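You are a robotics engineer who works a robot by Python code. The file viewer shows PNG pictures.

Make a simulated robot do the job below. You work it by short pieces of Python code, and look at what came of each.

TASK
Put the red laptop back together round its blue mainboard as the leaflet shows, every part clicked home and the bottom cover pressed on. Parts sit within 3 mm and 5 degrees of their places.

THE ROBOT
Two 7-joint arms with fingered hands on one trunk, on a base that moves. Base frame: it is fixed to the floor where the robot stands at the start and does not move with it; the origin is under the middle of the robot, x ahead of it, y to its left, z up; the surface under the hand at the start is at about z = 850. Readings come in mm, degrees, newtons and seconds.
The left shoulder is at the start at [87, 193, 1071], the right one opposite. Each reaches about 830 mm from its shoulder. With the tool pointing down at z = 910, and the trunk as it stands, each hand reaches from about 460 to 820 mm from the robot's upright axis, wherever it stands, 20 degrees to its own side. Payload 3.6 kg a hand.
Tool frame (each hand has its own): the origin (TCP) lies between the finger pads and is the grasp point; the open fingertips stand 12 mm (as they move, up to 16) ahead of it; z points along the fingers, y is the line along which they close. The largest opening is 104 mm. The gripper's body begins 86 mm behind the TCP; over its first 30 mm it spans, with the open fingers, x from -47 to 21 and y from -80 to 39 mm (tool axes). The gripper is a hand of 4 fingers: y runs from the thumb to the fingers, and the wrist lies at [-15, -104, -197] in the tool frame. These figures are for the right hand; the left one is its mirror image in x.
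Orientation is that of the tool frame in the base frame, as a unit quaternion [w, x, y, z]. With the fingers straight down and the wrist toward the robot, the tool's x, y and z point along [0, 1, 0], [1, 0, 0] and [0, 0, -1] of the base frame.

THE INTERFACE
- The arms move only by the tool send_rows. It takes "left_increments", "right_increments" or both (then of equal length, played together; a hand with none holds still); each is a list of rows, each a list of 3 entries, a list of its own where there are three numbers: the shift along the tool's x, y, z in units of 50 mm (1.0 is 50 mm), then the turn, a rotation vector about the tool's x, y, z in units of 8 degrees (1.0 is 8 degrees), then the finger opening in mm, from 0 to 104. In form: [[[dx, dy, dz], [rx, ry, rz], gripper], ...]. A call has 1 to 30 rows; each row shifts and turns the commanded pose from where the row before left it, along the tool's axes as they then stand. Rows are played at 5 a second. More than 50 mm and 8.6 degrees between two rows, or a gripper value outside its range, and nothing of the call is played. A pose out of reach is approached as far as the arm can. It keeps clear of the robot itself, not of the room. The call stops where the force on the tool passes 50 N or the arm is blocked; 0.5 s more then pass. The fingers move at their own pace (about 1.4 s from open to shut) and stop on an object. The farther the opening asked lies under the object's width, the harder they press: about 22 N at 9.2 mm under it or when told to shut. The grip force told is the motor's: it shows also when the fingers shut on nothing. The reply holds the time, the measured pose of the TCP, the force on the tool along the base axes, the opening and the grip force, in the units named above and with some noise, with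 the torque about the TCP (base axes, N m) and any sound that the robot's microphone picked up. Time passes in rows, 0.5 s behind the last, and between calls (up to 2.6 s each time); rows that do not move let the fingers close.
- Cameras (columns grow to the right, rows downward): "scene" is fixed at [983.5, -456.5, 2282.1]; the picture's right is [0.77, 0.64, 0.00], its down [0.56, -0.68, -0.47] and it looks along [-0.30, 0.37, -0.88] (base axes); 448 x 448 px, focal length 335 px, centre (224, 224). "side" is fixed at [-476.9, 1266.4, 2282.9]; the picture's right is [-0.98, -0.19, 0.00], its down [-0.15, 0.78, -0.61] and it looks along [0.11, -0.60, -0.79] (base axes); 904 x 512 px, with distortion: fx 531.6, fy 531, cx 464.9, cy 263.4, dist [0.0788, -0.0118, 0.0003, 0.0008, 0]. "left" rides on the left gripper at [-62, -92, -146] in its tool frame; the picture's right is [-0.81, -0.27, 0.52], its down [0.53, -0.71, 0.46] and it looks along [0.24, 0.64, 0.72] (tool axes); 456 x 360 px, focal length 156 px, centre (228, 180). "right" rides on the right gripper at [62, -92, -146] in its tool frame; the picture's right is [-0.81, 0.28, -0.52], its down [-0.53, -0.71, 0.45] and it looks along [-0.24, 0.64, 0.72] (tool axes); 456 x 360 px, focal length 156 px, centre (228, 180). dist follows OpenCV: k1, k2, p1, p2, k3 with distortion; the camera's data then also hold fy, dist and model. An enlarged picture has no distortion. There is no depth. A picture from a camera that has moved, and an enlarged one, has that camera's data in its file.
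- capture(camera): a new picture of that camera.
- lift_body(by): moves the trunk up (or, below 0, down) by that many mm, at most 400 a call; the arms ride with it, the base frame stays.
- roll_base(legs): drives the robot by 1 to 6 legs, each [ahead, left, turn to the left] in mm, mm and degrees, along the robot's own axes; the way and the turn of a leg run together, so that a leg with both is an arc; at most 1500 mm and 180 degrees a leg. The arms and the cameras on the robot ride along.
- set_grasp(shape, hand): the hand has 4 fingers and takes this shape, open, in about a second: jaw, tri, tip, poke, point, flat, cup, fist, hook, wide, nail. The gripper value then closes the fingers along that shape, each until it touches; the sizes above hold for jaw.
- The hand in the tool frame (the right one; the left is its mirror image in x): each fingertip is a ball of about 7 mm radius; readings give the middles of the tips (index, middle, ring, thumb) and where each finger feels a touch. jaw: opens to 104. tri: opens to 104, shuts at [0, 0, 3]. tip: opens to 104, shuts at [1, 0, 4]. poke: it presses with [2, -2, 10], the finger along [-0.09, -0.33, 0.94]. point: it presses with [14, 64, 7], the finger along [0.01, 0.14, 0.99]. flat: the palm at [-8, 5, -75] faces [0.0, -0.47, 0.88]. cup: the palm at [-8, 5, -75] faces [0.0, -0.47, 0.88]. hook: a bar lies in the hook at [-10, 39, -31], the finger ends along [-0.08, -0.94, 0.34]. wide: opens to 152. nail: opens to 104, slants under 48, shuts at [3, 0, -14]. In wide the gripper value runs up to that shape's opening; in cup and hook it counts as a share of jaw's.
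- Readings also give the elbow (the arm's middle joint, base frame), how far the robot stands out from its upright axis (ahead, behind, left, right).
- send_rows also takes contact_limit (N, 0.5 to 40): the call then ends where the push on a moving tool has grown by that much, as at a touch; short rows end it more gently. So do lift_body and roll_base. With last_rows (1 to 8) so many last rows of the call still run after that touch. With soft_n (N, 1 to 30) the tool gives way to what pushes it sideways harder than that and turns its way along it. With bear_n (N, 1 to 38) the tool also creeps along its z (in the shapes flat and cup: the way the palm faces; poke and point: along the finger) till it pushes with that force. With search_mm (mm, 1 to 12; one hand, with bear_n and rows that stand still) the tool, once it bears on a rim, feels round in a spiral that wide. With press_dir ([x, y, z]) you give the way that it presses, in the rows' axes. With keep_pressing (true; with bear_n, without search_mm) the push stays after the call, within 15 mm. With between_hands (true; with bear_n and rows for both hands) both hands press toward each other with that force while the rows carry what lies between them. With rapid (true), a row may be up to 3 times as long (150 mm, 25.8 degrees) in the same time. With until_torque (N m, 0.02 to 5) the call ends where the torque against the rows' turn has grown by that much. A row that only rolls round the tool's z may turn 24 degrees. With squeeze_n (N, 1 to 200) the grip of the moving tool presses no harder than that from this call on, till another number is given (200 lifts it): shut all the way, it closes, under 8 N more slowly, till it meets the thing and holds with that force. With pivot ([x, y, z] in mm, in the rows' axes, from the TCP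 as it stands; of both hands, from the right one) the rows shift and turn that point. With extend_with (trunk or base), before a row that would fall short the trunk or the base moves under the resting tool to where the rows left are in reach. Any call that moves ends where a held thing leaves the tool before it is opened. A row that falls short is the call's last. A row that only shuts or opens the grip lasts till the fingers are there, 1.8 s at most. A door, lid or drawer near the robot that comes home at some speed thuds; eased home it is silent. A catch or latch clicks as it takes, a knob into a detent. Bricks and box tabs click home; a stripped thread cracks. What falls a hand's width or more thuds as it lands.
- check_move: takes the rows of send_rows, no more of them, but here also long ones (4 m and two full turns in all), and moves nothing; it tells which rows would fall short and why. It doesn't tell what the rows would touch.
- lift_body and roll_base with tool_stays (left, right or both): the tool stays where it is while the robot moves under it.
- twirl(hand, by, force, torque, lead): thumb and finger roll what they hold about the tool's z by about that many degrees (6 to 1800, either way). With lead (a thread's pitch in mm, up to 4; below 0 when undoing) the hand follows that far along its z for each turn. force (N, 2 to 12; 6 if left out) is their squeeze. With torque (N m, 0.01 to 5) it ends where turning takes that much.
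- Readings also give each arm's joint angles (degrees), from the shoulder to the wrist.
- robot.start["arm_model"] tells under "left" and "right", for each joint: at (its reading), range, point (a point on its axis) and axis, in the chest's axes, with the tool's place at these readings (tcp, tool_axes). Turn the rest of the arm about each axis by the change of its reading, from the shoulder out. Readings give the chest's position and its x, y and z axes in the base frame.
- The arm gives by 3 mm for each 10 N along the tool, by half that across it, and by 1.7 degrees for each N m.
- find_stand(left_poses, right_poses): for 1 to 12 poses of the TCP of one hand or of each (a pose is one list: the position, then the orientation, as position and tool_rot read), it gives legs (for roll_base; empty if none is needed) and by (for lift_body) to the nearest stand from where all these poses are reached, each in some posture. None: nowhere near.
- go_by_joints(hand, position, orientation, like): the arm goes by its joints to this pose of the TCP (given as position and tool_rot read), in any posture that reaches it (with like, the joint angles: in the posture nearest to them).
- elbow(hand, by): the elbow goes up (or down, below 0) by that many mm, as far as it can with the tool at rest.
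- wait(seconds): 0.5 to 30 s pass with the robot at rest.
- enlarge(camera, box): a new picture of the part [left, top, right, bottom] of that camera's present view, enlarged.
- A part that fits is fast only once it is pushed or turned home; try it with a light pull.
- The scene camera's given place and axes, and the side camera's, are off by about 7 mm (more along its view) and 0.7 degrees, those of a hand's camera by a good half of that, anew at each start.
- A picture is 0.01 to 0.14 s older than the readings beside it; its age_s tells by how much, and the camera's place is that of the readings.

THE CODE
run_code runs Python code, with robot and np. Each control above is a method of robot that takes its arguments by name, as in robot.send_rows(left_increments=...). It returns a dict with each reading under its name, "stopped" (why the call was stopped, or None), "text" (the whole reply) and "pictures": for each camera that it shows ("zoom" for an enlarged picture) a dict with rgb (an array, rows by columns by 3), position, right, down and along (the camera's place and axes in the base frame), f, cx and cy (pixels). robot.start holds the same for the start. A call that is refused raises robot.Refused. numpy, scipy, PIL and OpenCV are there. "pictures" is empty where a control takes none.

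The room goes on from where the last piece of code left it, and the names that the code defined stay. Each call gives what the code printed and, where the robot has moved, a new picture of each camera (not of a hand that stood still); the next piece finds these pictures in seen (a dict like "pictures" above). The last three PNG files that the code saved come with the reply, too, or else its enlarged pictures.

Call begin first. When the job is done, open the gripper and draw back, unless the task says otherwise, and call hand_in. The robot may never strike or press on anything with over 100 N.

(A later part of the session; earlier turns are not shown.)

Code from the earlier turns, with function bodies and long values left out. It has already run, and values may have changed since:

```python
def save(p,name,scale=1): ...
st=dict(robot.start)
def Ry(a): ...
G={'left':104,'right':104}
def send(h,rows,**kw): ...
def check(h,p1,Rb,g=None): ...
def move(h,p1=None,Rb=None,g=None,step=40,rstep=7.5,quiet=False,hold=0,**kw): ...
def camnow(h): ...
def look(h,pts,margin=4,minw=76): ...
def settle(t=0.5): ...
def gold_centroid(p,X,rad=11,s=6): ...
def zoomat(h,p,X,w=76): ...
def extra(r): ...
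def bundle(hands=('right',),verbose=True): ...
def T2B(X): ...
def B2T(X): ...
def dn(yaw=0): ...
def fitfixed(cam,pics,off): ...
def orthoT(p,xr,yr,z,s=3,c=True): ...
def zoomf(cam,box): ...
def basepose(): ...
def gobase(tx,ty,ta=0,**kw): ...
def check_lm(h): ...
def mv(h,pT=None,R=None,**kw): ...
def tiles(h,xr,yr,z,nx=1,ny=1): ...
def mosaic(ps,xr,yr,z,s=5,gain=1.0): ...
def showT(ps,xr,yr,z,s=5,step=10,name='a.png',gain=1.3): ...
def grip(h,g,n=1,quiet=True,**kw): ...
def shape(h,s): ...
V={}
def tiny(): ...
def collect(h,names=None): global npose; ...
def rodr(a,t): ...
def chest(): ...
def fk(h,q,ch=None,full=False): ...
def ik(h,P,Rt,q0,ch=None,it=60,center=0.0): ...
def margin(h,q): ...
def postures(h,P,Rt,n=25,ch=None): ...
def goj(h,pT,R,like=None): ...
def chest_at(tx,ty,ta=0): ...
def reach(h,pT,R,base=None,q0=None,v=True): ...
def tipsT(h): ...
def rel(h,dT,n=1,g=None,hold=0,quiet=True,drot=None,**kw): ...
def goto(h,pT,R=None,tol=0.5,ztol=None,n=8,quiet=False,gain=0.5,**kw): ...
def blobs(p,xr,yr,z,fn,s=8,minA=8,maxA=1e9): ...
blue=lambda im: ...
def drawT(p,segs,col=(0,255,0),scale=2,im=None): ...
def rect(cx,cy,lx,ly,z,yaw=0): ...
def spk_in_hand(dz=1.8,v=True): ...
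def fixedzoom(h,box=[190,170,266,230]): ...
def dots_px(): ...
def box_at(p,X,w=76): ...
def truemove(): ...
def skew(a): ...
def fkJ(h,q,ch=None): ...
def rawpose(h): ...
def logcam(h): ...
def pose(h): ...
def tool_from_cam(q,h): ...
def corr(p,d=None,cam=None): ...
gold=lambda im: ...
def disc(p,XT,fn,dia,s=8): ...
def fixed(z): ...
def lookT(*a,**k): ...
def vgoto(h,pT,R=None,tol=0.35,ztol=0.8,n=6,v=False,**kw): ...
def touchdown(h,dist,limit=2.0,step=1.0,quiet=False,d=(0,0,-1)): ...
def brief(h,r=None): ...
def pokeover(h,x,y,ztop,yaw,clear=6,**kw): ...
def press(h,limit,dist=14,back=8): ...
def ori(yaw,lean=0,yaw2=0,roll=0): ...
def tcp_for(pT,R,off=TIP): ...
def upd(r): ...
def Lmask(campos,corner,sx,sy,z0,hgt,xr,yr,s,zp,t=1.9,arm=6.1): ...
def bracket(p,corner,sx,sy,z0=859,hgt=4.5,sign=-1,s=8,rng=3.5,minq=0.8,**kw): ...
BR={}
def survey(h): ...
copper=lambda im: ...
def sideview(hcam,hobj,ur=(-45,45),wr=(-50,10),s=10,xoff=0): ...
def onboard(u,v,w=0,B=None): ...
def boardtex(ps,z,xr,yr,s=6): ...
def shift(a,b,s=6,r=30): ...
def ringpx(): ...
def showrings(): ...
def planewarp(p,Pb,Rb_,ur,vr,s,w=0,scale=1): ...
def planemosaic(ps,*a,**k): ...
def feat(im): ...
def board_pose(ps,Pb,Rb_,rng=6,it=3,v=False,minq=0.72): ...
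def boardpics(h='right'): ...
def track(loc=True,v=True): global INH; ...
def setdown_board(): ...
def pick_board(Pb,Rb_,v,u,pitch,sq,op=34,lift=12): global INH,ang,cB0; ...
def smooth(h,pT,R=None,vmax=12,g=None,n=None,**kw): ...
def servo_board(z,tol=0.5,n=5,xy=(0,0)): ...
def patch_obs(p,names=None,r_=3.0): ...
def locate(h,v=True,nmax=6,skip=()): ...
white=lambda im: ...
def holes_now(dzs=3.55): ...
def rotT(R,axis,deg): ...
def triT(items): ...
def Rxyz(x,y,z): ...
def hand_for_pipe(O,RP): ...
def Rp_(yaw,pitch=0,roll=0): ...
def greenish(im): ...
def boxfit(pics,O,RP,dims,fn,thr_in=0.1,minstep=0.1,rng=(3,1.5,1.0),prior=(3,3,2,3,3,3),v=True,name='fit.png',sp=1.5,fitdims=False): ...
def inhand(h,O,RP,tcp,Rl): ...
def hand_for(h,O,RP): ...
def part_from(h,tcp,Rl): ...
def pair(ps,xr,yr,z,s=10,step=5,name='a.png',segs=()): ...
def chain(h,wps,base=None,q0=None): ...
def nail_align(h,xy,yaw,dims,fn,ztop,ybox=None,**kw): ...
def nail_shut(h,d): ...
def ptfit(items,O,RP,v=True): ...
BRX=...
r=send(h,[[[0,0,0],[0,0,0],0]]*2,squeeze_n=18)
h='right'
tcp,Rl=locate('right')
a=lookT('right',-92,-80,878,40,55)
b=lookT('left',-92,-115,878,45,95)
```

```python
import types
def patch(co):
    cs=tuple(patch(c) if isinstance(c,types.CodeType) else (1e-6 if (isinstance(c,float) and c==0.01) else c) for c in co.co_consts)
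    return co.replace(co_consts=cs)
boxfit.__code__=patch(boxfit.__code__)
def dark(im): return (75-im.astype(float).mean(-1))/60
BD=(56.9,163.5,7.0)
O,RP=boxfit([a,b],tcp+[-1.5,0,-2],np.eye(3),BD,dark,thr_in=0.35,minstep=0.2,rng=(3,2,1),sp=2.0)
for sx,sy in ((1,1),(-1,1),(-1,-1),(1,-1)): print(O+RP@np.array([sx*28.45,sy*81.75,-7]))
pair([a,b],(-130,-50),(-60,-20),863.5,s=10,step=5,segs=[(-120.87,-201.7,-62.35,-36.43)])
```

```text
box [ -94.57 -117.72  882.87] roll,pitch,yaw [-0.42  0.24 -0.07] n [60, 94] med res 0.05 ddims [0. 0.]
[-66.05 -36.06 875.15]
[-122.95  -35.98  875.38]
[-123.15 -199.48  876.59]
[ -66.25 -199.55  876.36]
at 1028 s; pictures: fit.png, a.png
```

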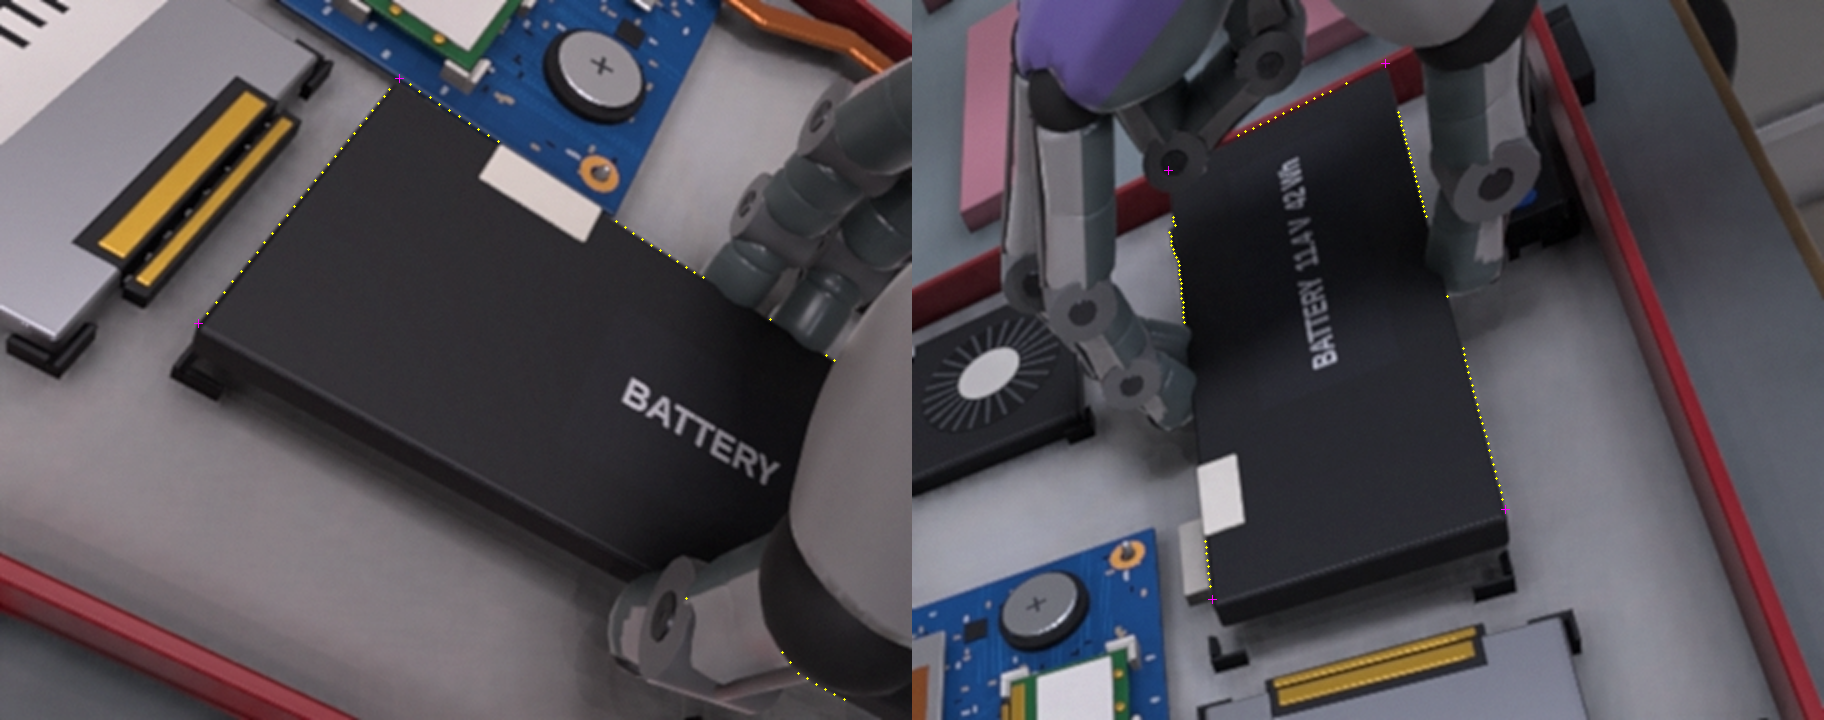

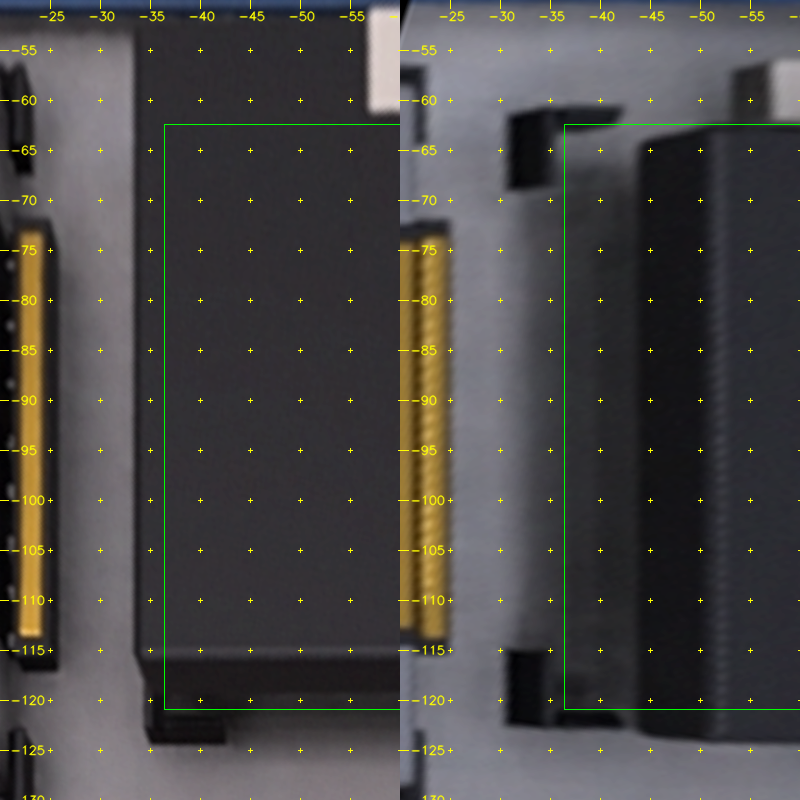

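```python
h='right'
inhand(h,O-[0,0,0.8],RP,tcp,Rl)
Ot=np.array([-91.62,-119.05,873.2]); tp,Rt=hand_for(h,Ot,np.eye(3)); print(tp)
vgoto(h,tp+[0,0,3],Rt,tol=0.5,contact_limit=2,n=3)
vgoto(h,tp,Rt,tol=0.3,contact_limit=2,n=6)
tcp,Rl=locate('right'); locate('left')
a=lookT('right',-92,-70,870,40,45); b=lookT('left',-92,-70,870,45,50); b2=lookT('left',-92,-175,870,45,40)
print(part_from(h,tcp,Rl)[0])
zc=873
pair([a,b],(-130,-50),(-90,-25),zc,s=11,step=5)
pair([b2],(-130,-50),(-215,-150),zc,s=10,step=5,name='b.png')
pair([a,b],(-130,-50),(-60,-20),863.5,s=10,step=5,segs=[(-120.87,-201.7,-62.35,-36.43)],name='c.png')
```

```text
[ -88.61 -120.14  874.52]
 vgoto it 2 marks 12 TCP [ -88.39 -120.09  877.25] err [-0.23 -0.05  0.26] rot [-0.2   0.04  0.08] F [0.7, 0.2, -1.1]
 vgoto it 1 marks 12 TCP [ -88.75 -120.26  874.66] err [ 0.14  0.12 -0.14] rot [-0.18  0.06  0.12] F [0.0, -0.1, -1.5]
 loc 9 S3 S4 S2 rms 0.35 TCP [ -88.75 -120.26  874.65] ypr [-0.3  -0.44  0.44] est [ -88.1 -119.6  874.1]
 loc 12 S1 S2 HUB rms 1.05 TCP [-11.6  100.27 944.34] ypr [-64.96   0.09   0.38] est [-11.3  99.9 944.6]
[ -91.75 -119.16  873.34]
at 1030 s; pictures: scene, right, side, a.png, b.png, c.png
```

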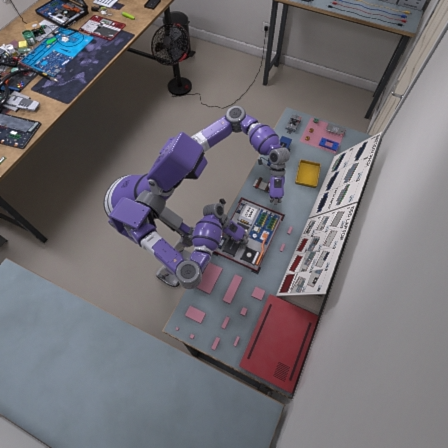

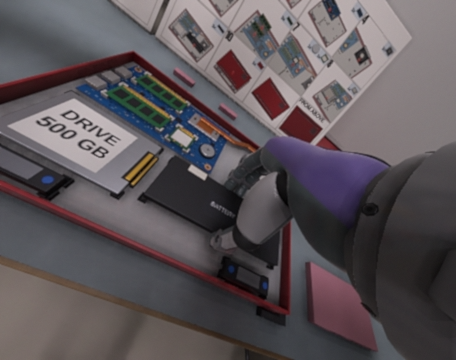

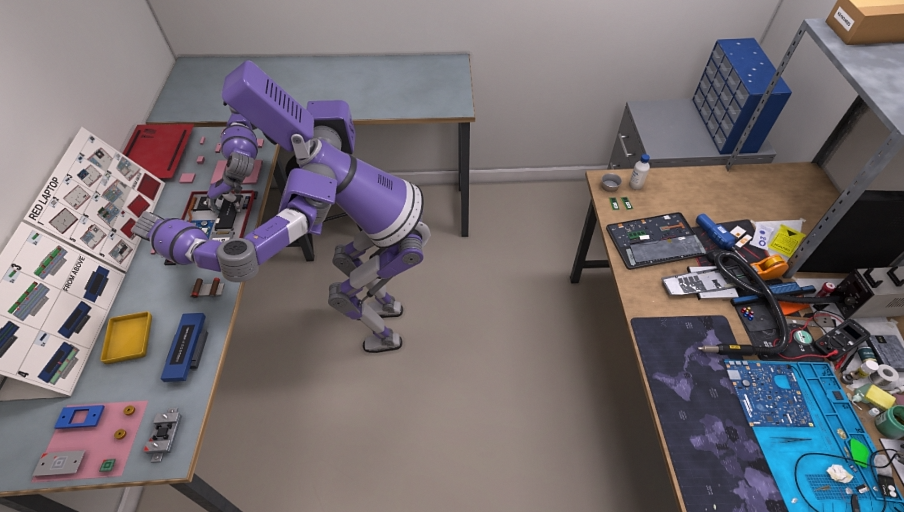

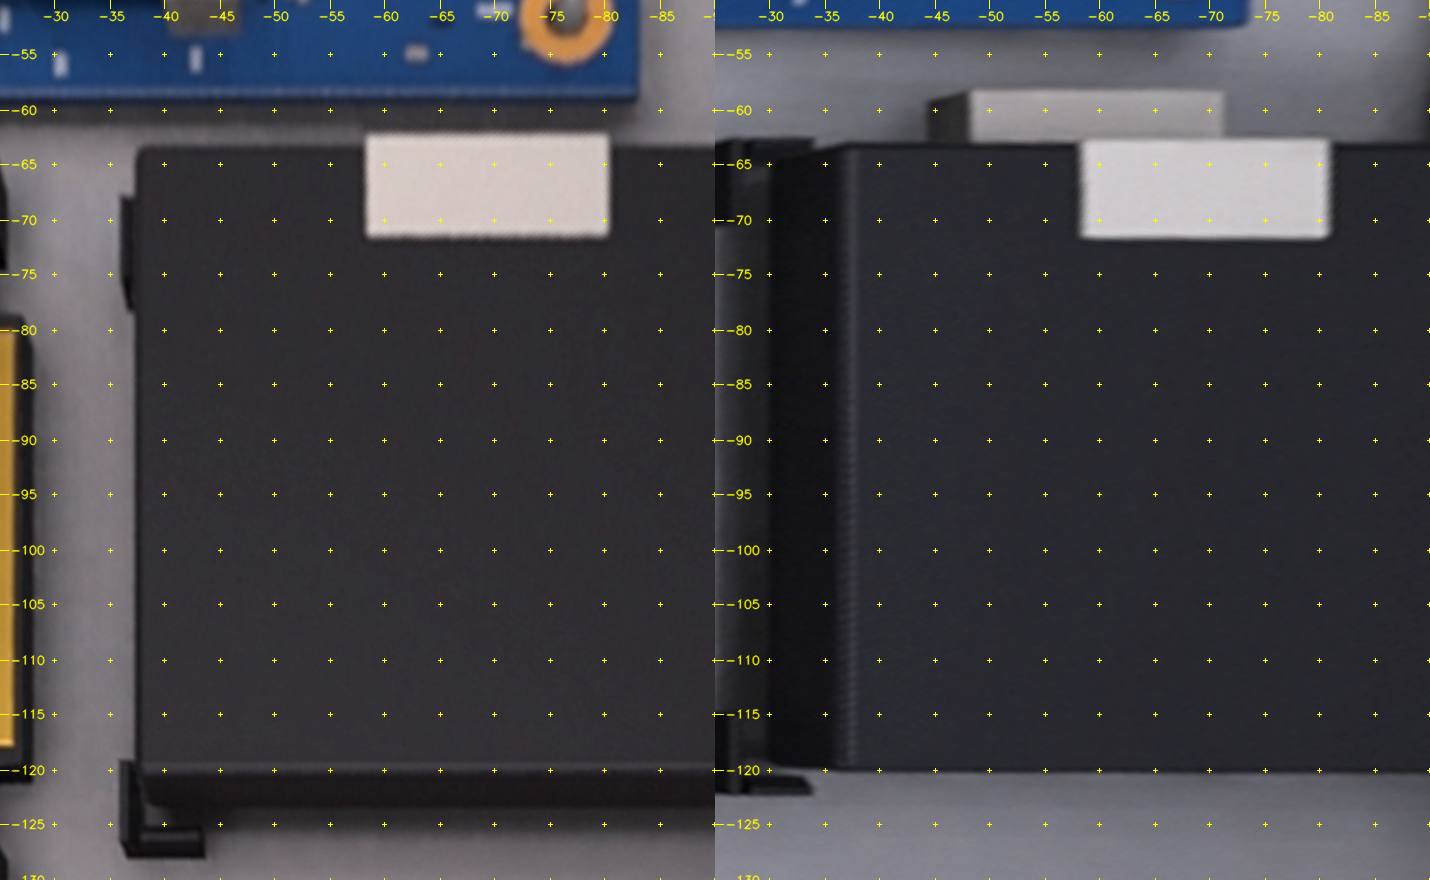

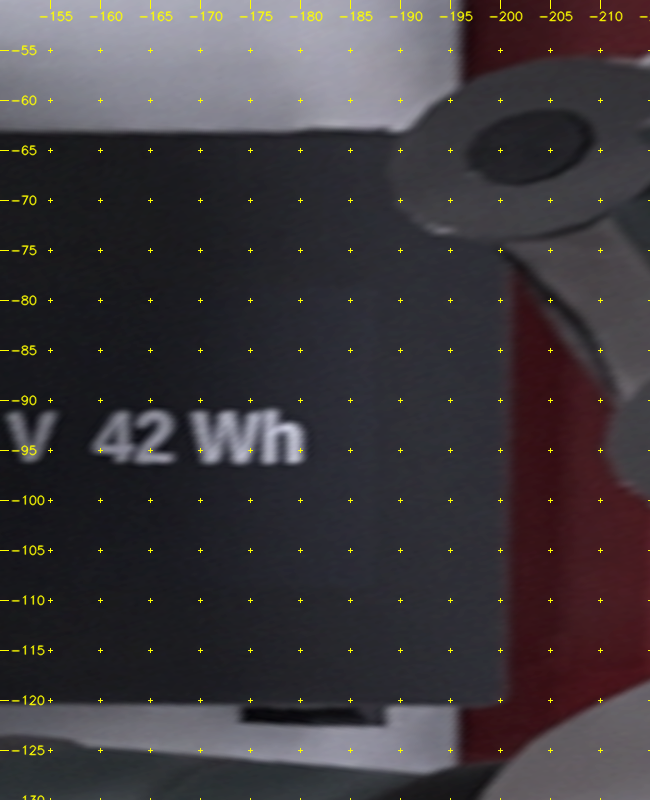

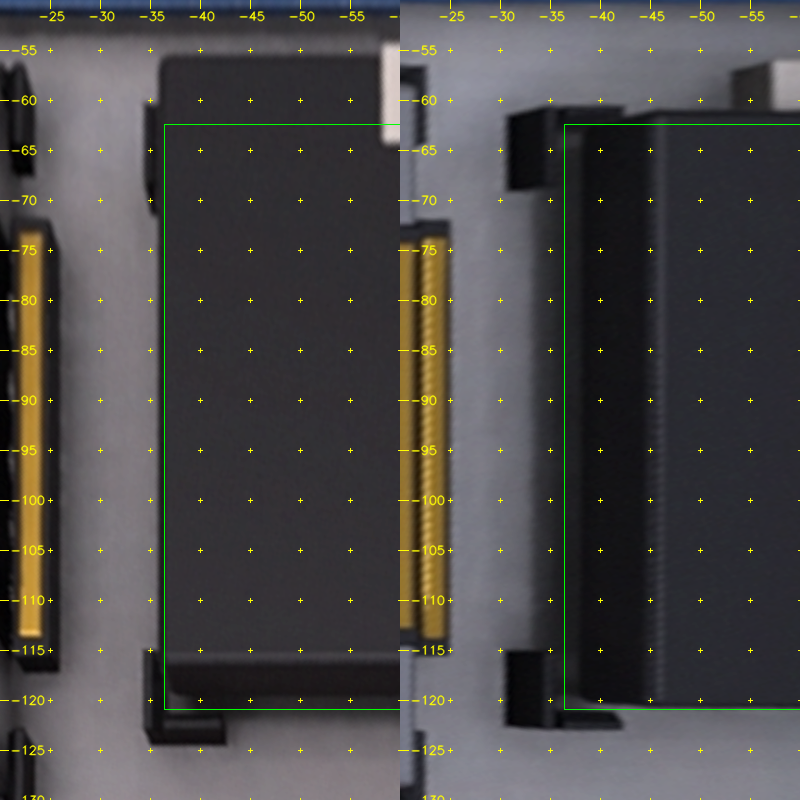

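```python
h='right'
t0=tcp+[0.05,0.1,0]
touchdown(h,4,limit=2.5,step=0.8)
t2,R2=locate(h)
if np.abs(t2-t0)[:2].max()>0.45:
    vgoto(h,[t0[0],t0[1],t2[2]],Rl,tol=0.35,n=3,contact_limit=3)
touchdown(h,5,limit=3,step=0.7)
tcp,Rl=locate(h); print(st.get('right_touch'))
a=lookT('right',-92,-70,866,40,45); b=lookT('left',-92,-115,866,45,95)
save(a,'r.png',2); save(b,'l.png',2)
```

```text
R T [ -88.5 -119.3  870.2] ypr [-0.3 -0.4  0.5] F [-0.1 -0.6 -1.2] op 49.1 gf 17.9 STOP stopped in row 5 (right hand): the force on the tool changed by as much as was asked; the commanded  ['right turn: [80.0, -250.0]']
 loc 9 S3 S4 S2 rms 0.35 TCP [ -88.59 -120.1   871.49] ypr [-0.25 -0.38  0.51] est [ -88.5 -119.3  870.2]
R T [ -88.4 -119.7  870.2] ypr [-0.3 -0.4  0.5] F [ 0.8 -0.1  0.4] op 49.1 gf 17.8 STOP stopped in row 4 (right hand): the force on the tool changed by as much as was asked; the commanded  ['right turn: [80.0, -250.0]']
 loc 9 S3 S4 S2 rms 0.36 TCP [ -88.58 -120.39  871.45] ypr [-0.24 -0.37  0.5 ] est [ -88.4 -119.7  870.2]
[[9.3, 26.8, 4.9], [-8.6, 27.1, 4.1], None, [0.0, -32.3, 4.4]]
at 1033 s; pictures: scene, right, side, r.png, l.png
```

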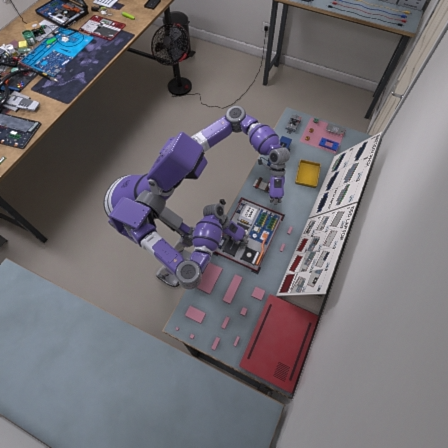

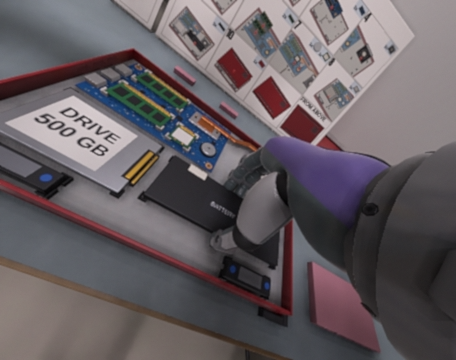

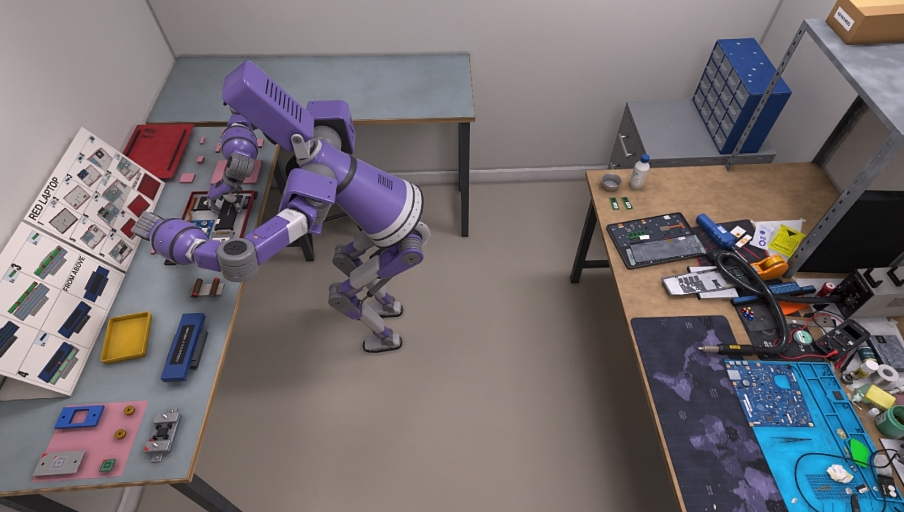

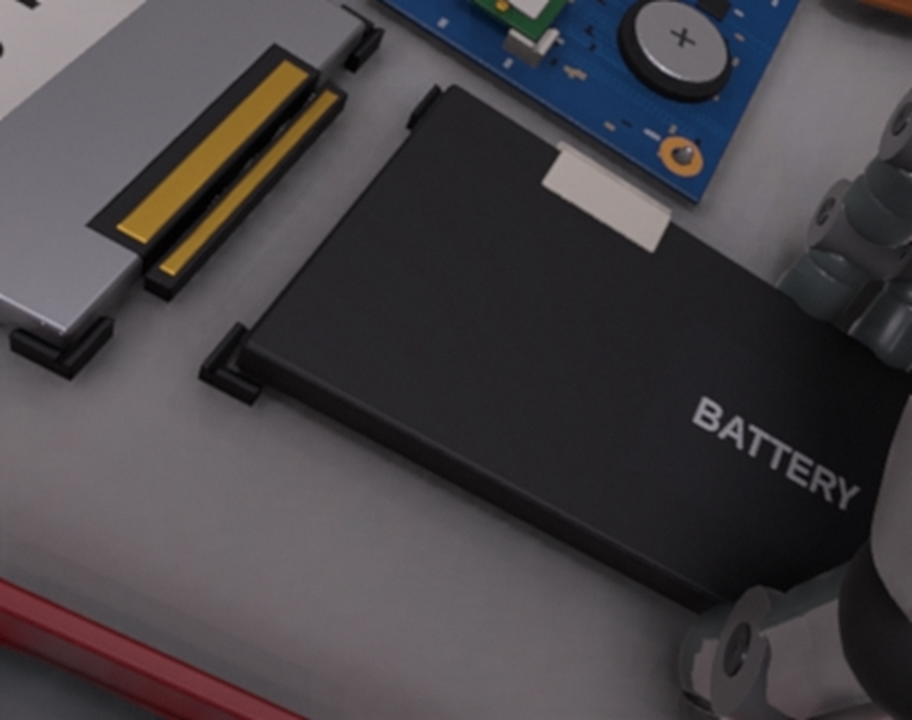

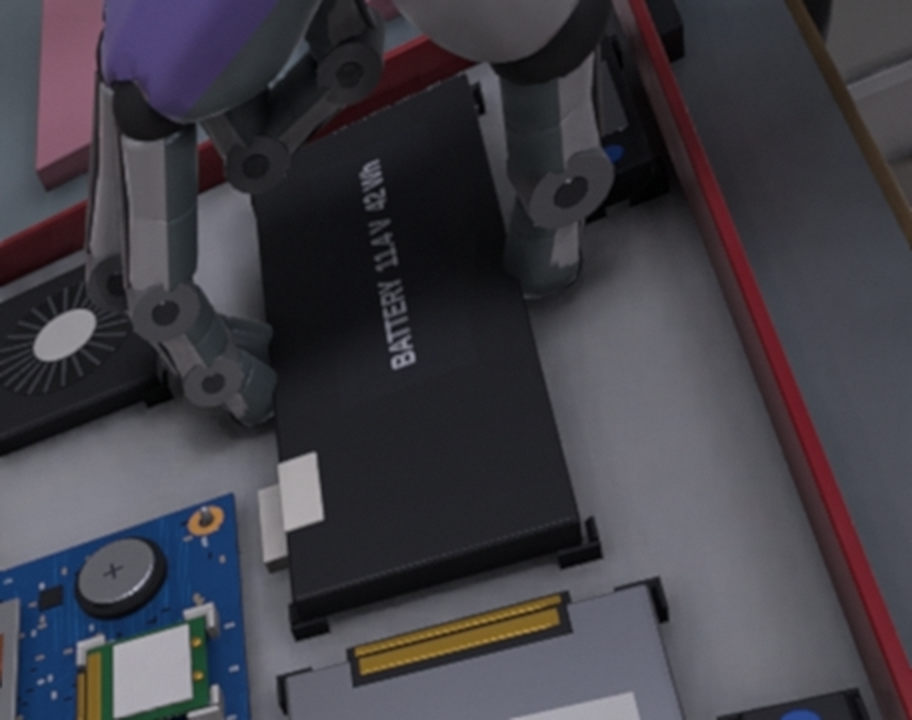

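```python
h='right'
r=send(h,[[[0,0,0],[0,0,0],62]]*2); G[h]=62; brief(h,r)
rel(h,(0,0,25),n=5)
mv(h,(-80,-190,960),dn(0),step=15)
shape(h,'poke'); G[h]=0; grip(h,0,2)
locate(h); locate('left')
a=lookT('right',-92,-119,866,45,95); b=lookT('left',-92,-119,866,45,95)
pair([a,b],(-130,-50),(-215,-25),866.2,s=4.7,step=10,segs=[(-120.87,-201.7,-62.35,-36.43)])
save(b,'l.png',2)
```

```text
R T [ -88.6 -119.7  870.2] ypr [-0.3 -0.5  0.5] F [-0.6  0.2  0.5] op 62.2 gf 3.8  ['right turn: [80.0, -250.0]']
R T [ -89.1 -120.5  874.4] ypr [-0.4 -0.4  0.5] F [-0.9 -0.3  1.1] op 62.4 gf 0.1 STOP stopped in row 3 (right hand): the held thing left the tool; the commanded pose is now the measured  ['right turn: [80.0, -250.0]']
R T [ -80.4 -189.7  960.7] ypr [-0.3  0.   0.4] F [-0.6 -0.5 -0.4] op 62.4 gf 0.1  ['right turn: [120.0, -240.0]']
 loc 10 S3 S4 HUB rms 0.4 TCP [ -80.36 -189.42  960.88] ypr [-0.24  0.01  0.27] est [ -80.1 -189.4  960.7]
 loc 12 S1 S2 S3 rms 0.8 TCP [-11.65 100.21 944.24] ypr [-64.98   0.05   0.41] est [-11.2 100.  944.8]
at 1040 s; pictures: scene, right, side, a.png, l.png
```

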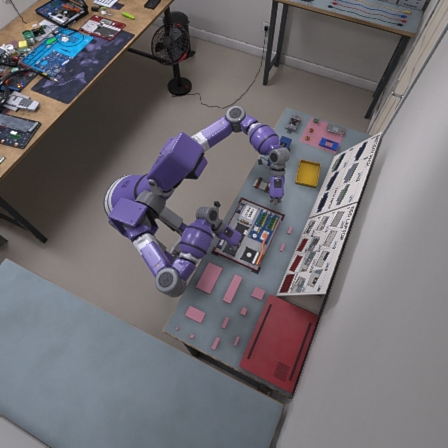

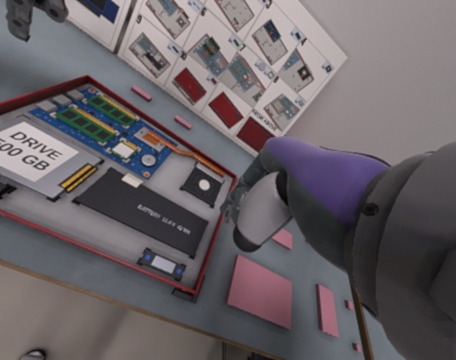

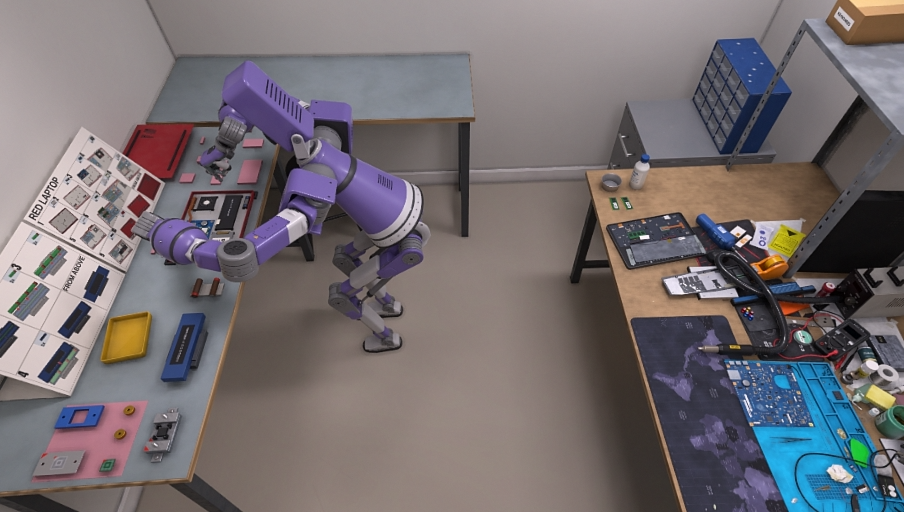

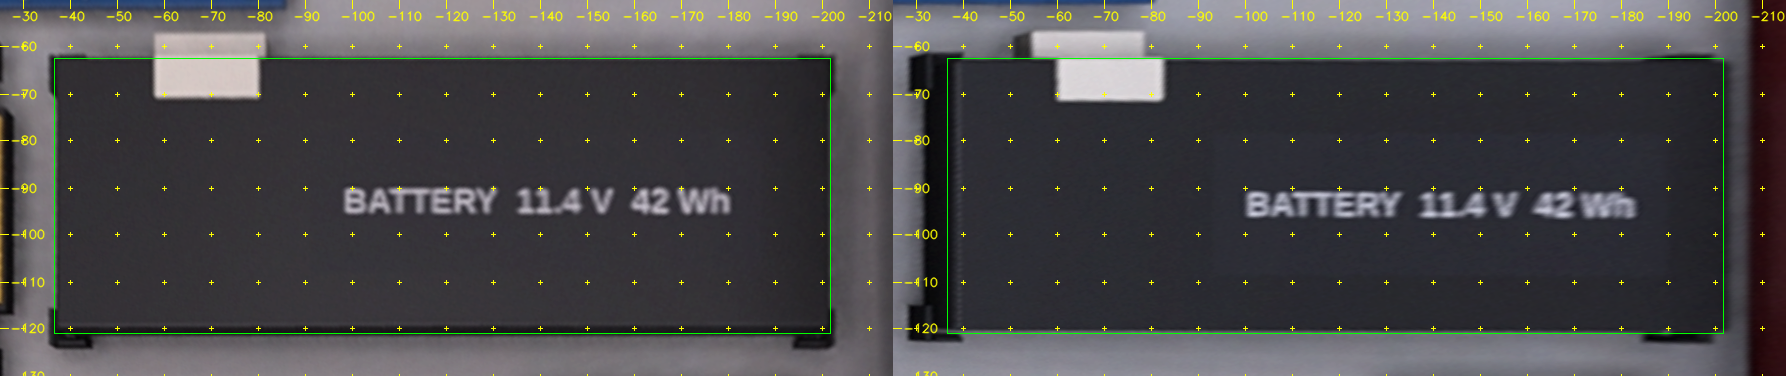

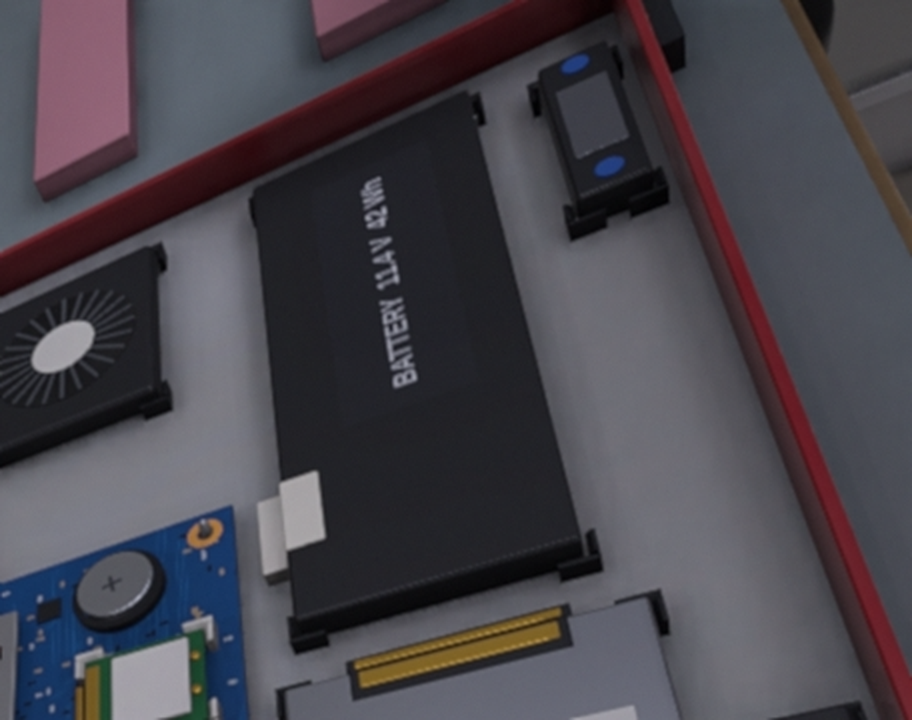

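```python
h='right'
pokeover(h,-92,-119,867.5,0)
press(h,18,14)
mv(h,(-40,-200,1010),dn(0),step=25)
locate(h)
ps=tiles(h,(-165,65),(-230,100),866,2,2)
showT(ps,(-165,65),(-230,100),866,s=4,step=20,name='a.png')
b=lookT('left',-50,-60,866,115,165); save(b,'l.png',2)
```

```text
R T [ -93.  -121.5  877.9] ypr [ 0.1 -0.6  0.2] F [ 0.8 -1.5 15.3] op 0.3 gf 0.0  ['right turn: [80.0, -250.0]', 'heard: snap']
R T [ -40.  -202.2 1009.6] ypr [ 0.2  0.  -0.2] F [0.3 0.5 0.6] op 0.3 gf 0.0  ['right turn: [130.0, -210.0]']
 loc 0 S4 S3 HUB rms 0.33 TCP [ -40.47 -201.59 1009.75] ypr [ 0.24  0.11 -0.26] est [ -40.  -202.2 1009.6]
at 1049 s; pictures: scene, right, side, a.png, l.png
```

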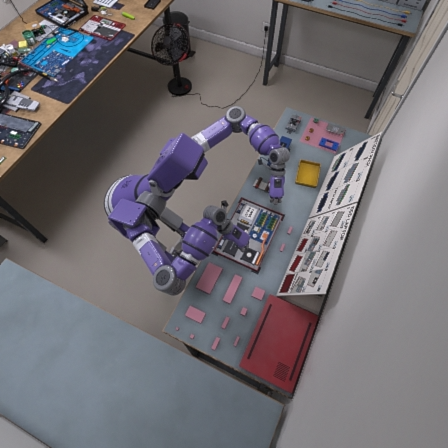

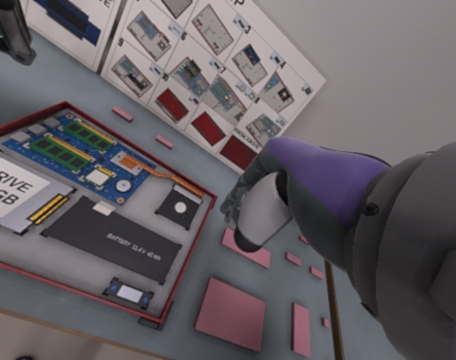

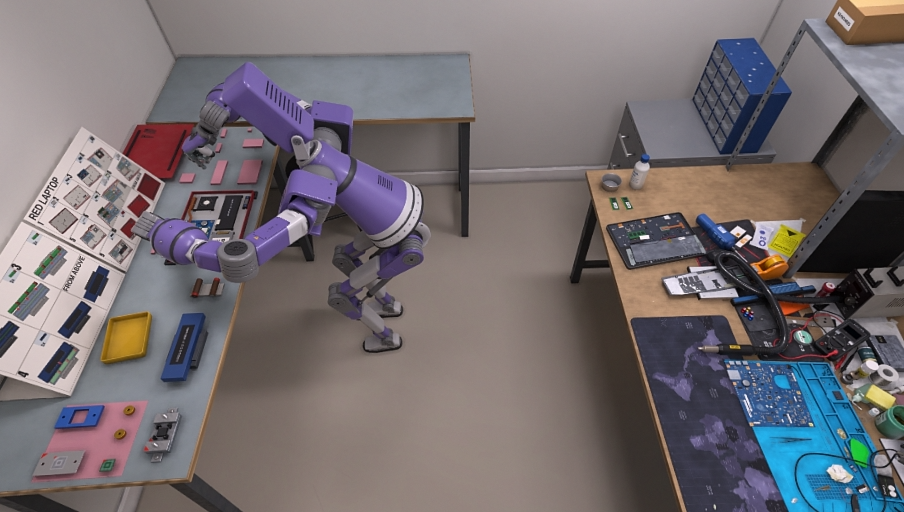

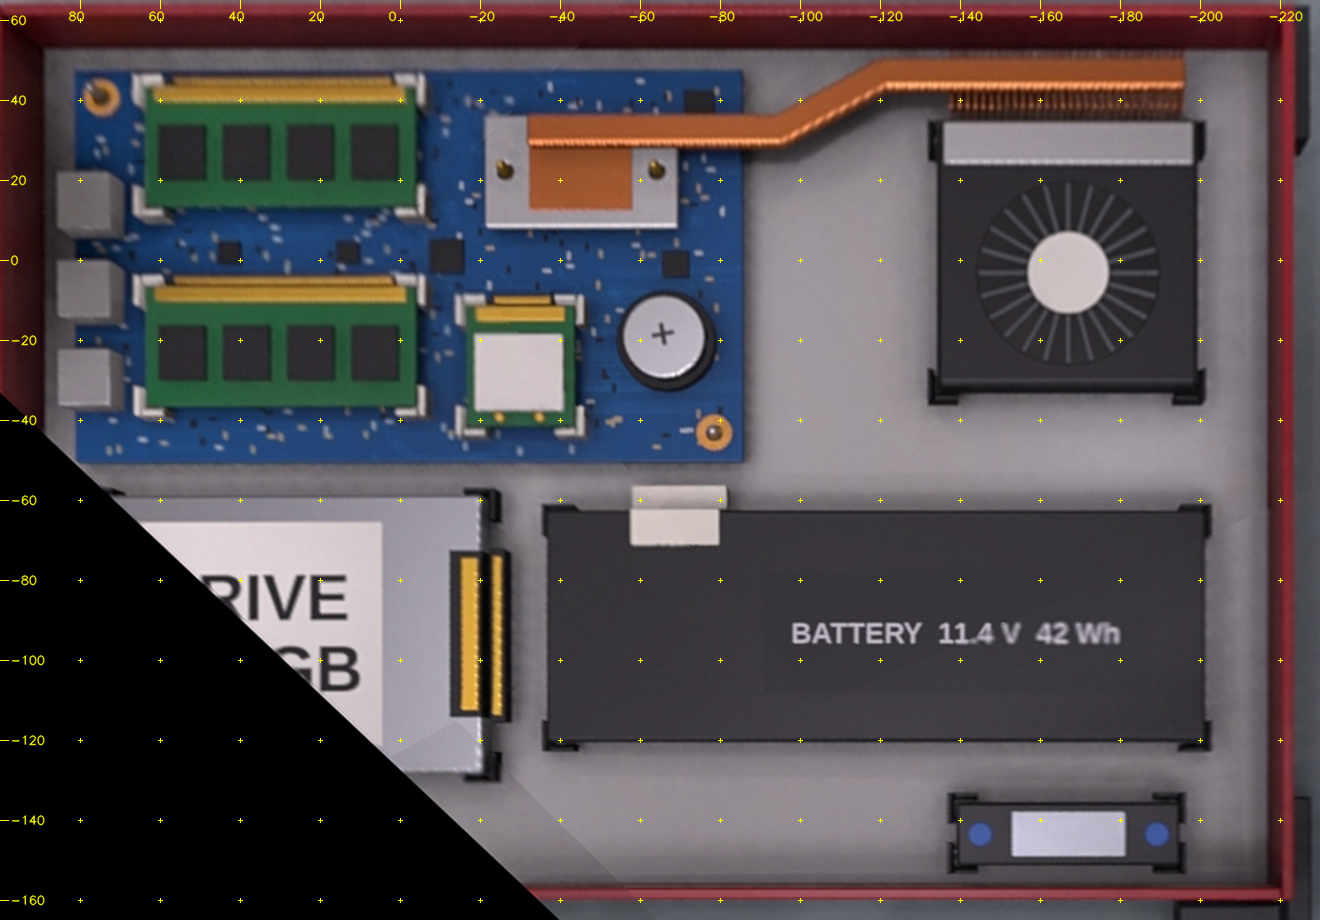

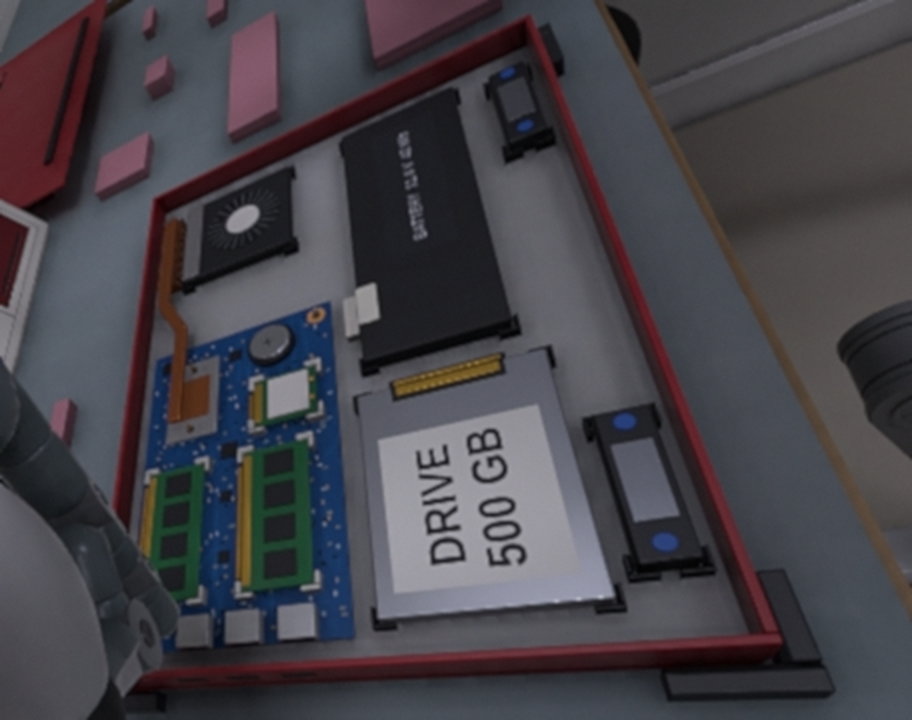

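```python
p1=lookT('right',215,-90,930,60,190); save(p1,'a.png',2)
mv('right',(60,-420,1040),dn(-10),step=30)
p2=lookT('right',215,-160,920,50,125); save(p2,'b.png',2)
pr=robot.capture(camera='right')['pictures']['right']; save(pr,'c.png',2)
print(list(V.keys()))
```

```text
R T [  60.2 -422.  1037.7] ypr [-10.1   0.4   0.3] F [-0.9 -0.9 -0.4] op 0.3 gf 0.1  ['right turn: [110.0, -100.0]']
['drive1', 'batt1', 'fan1', 'pipe1', 'cover1', 'spk1', 'ram1', 'spk2', 'spk2b', 'coin', 'fan2', 'fan3', 'pipe2', 'pipe3']
at 1051 s; pictures: scene, right, side, a.png, b.png, c.png
```

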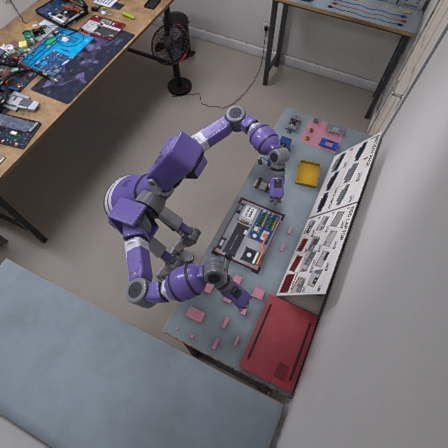

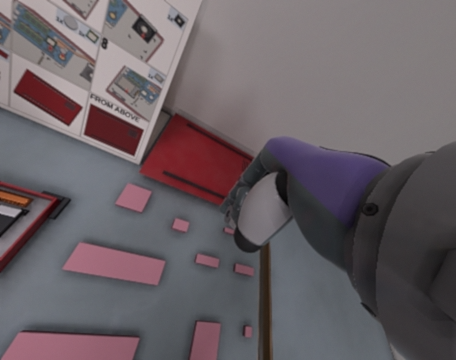

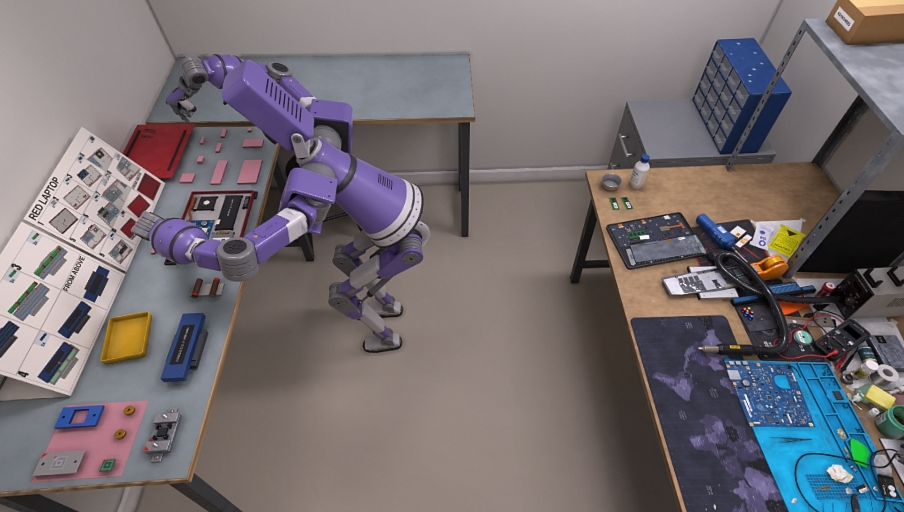

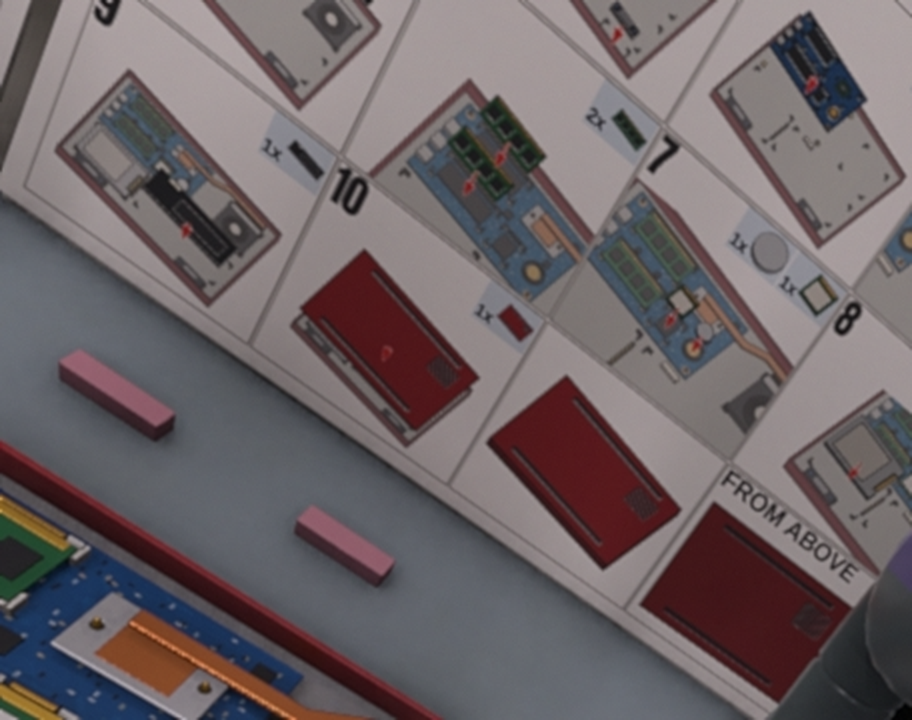

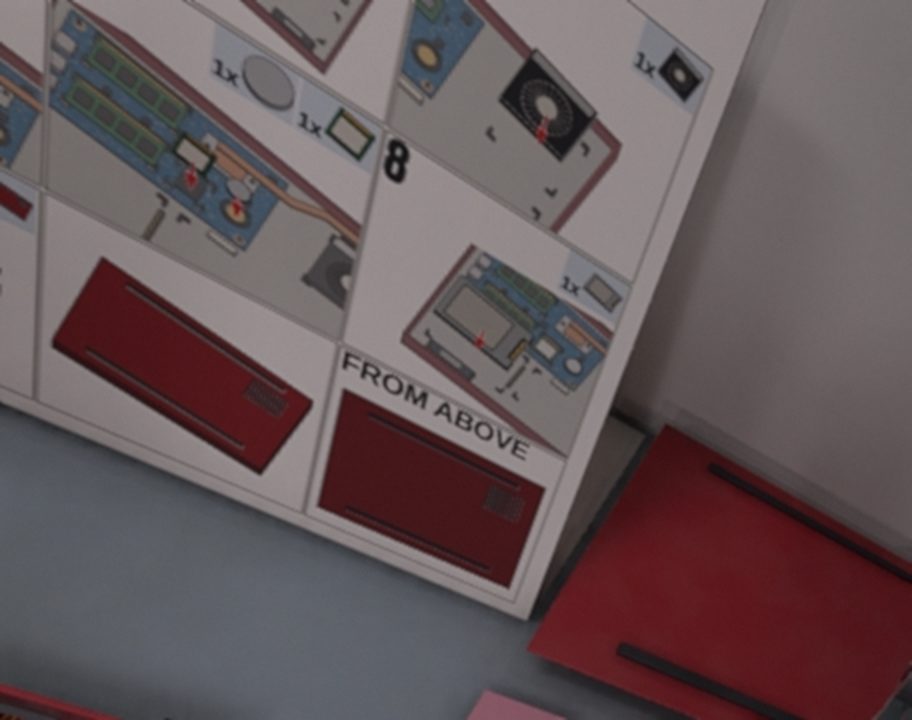

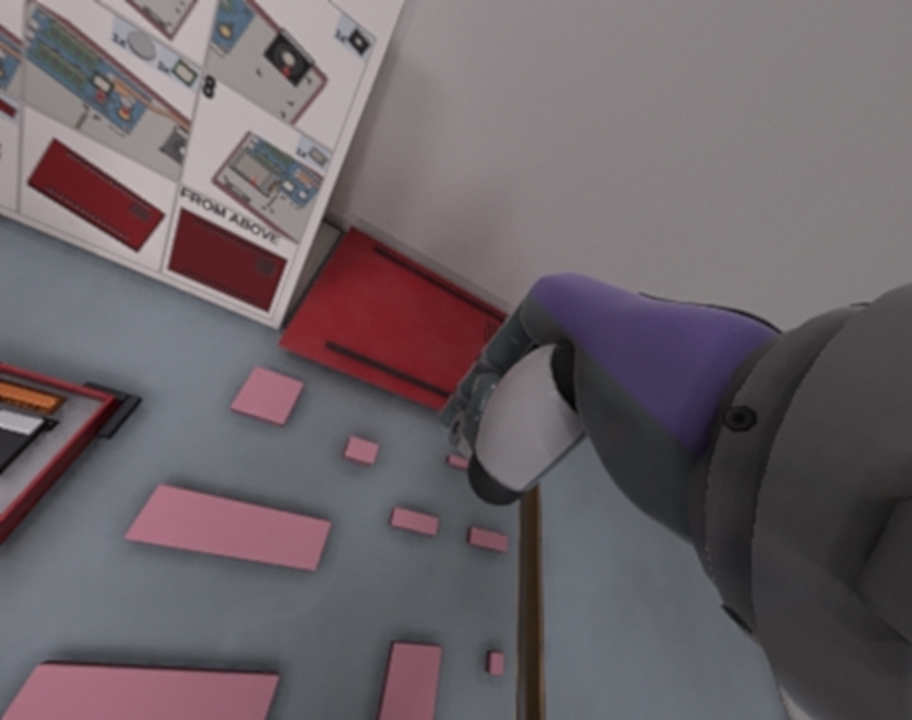

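```python
h='right'
R=Rp_(0,-35)
print(reach(h,np.array([70,-500,895.]),R))
mv(h,(60,-500,960),Rp_(0,-15),step=25)
mv(h,(70,-500,895),R,step=20)
locate(h)
p1=lookT(h,150,-330,865,15,50); save(p1,'a.png',2)
p2=lookT(h,165,-430,865,25,60); save(p2,'b.png',2)
pr=robot.capture(camera='right')['pictures']['right']; save(pr,'c.png',2)
print(B2T(corr(p1)['position']))
```

```text
r [  70. -500.  895.] [ 96.  83. -73. 113.  13. -31.  77.] err 0.0 marg 31 elbow [-389. -633. 1045.]
(array([ 96.  ,  82.94, -73.1 , 112.73,  12.71, -30.71,  77.03]), np.float64(2.4663838873786067e-13))
R T [  57.6 -497.4  962. ] ypr [ -0.4 -15.2  -0.1] F [-0.5  0.5 -0.3] op 0.3 gf 0.1  ['right turn: [160.0, -130.0]']
R T [  71.2 -500.9  892.4] ypr [  0.4 -34.8   0. ] F [1.1 0.  0.7] op 0.3 gf 0.1  ['right turn: [140.0, -10.0]']
 loc 0  rms None TCP [  72.15 -501.14  890.74] ypr [  0.37 -34.8    0.13] est [  71.2 -500.9  892.4]
[ -85.89 -440.72  956.13]
at 1054 s; pictures: scene, right, side, a.png, b.png, c.png
```

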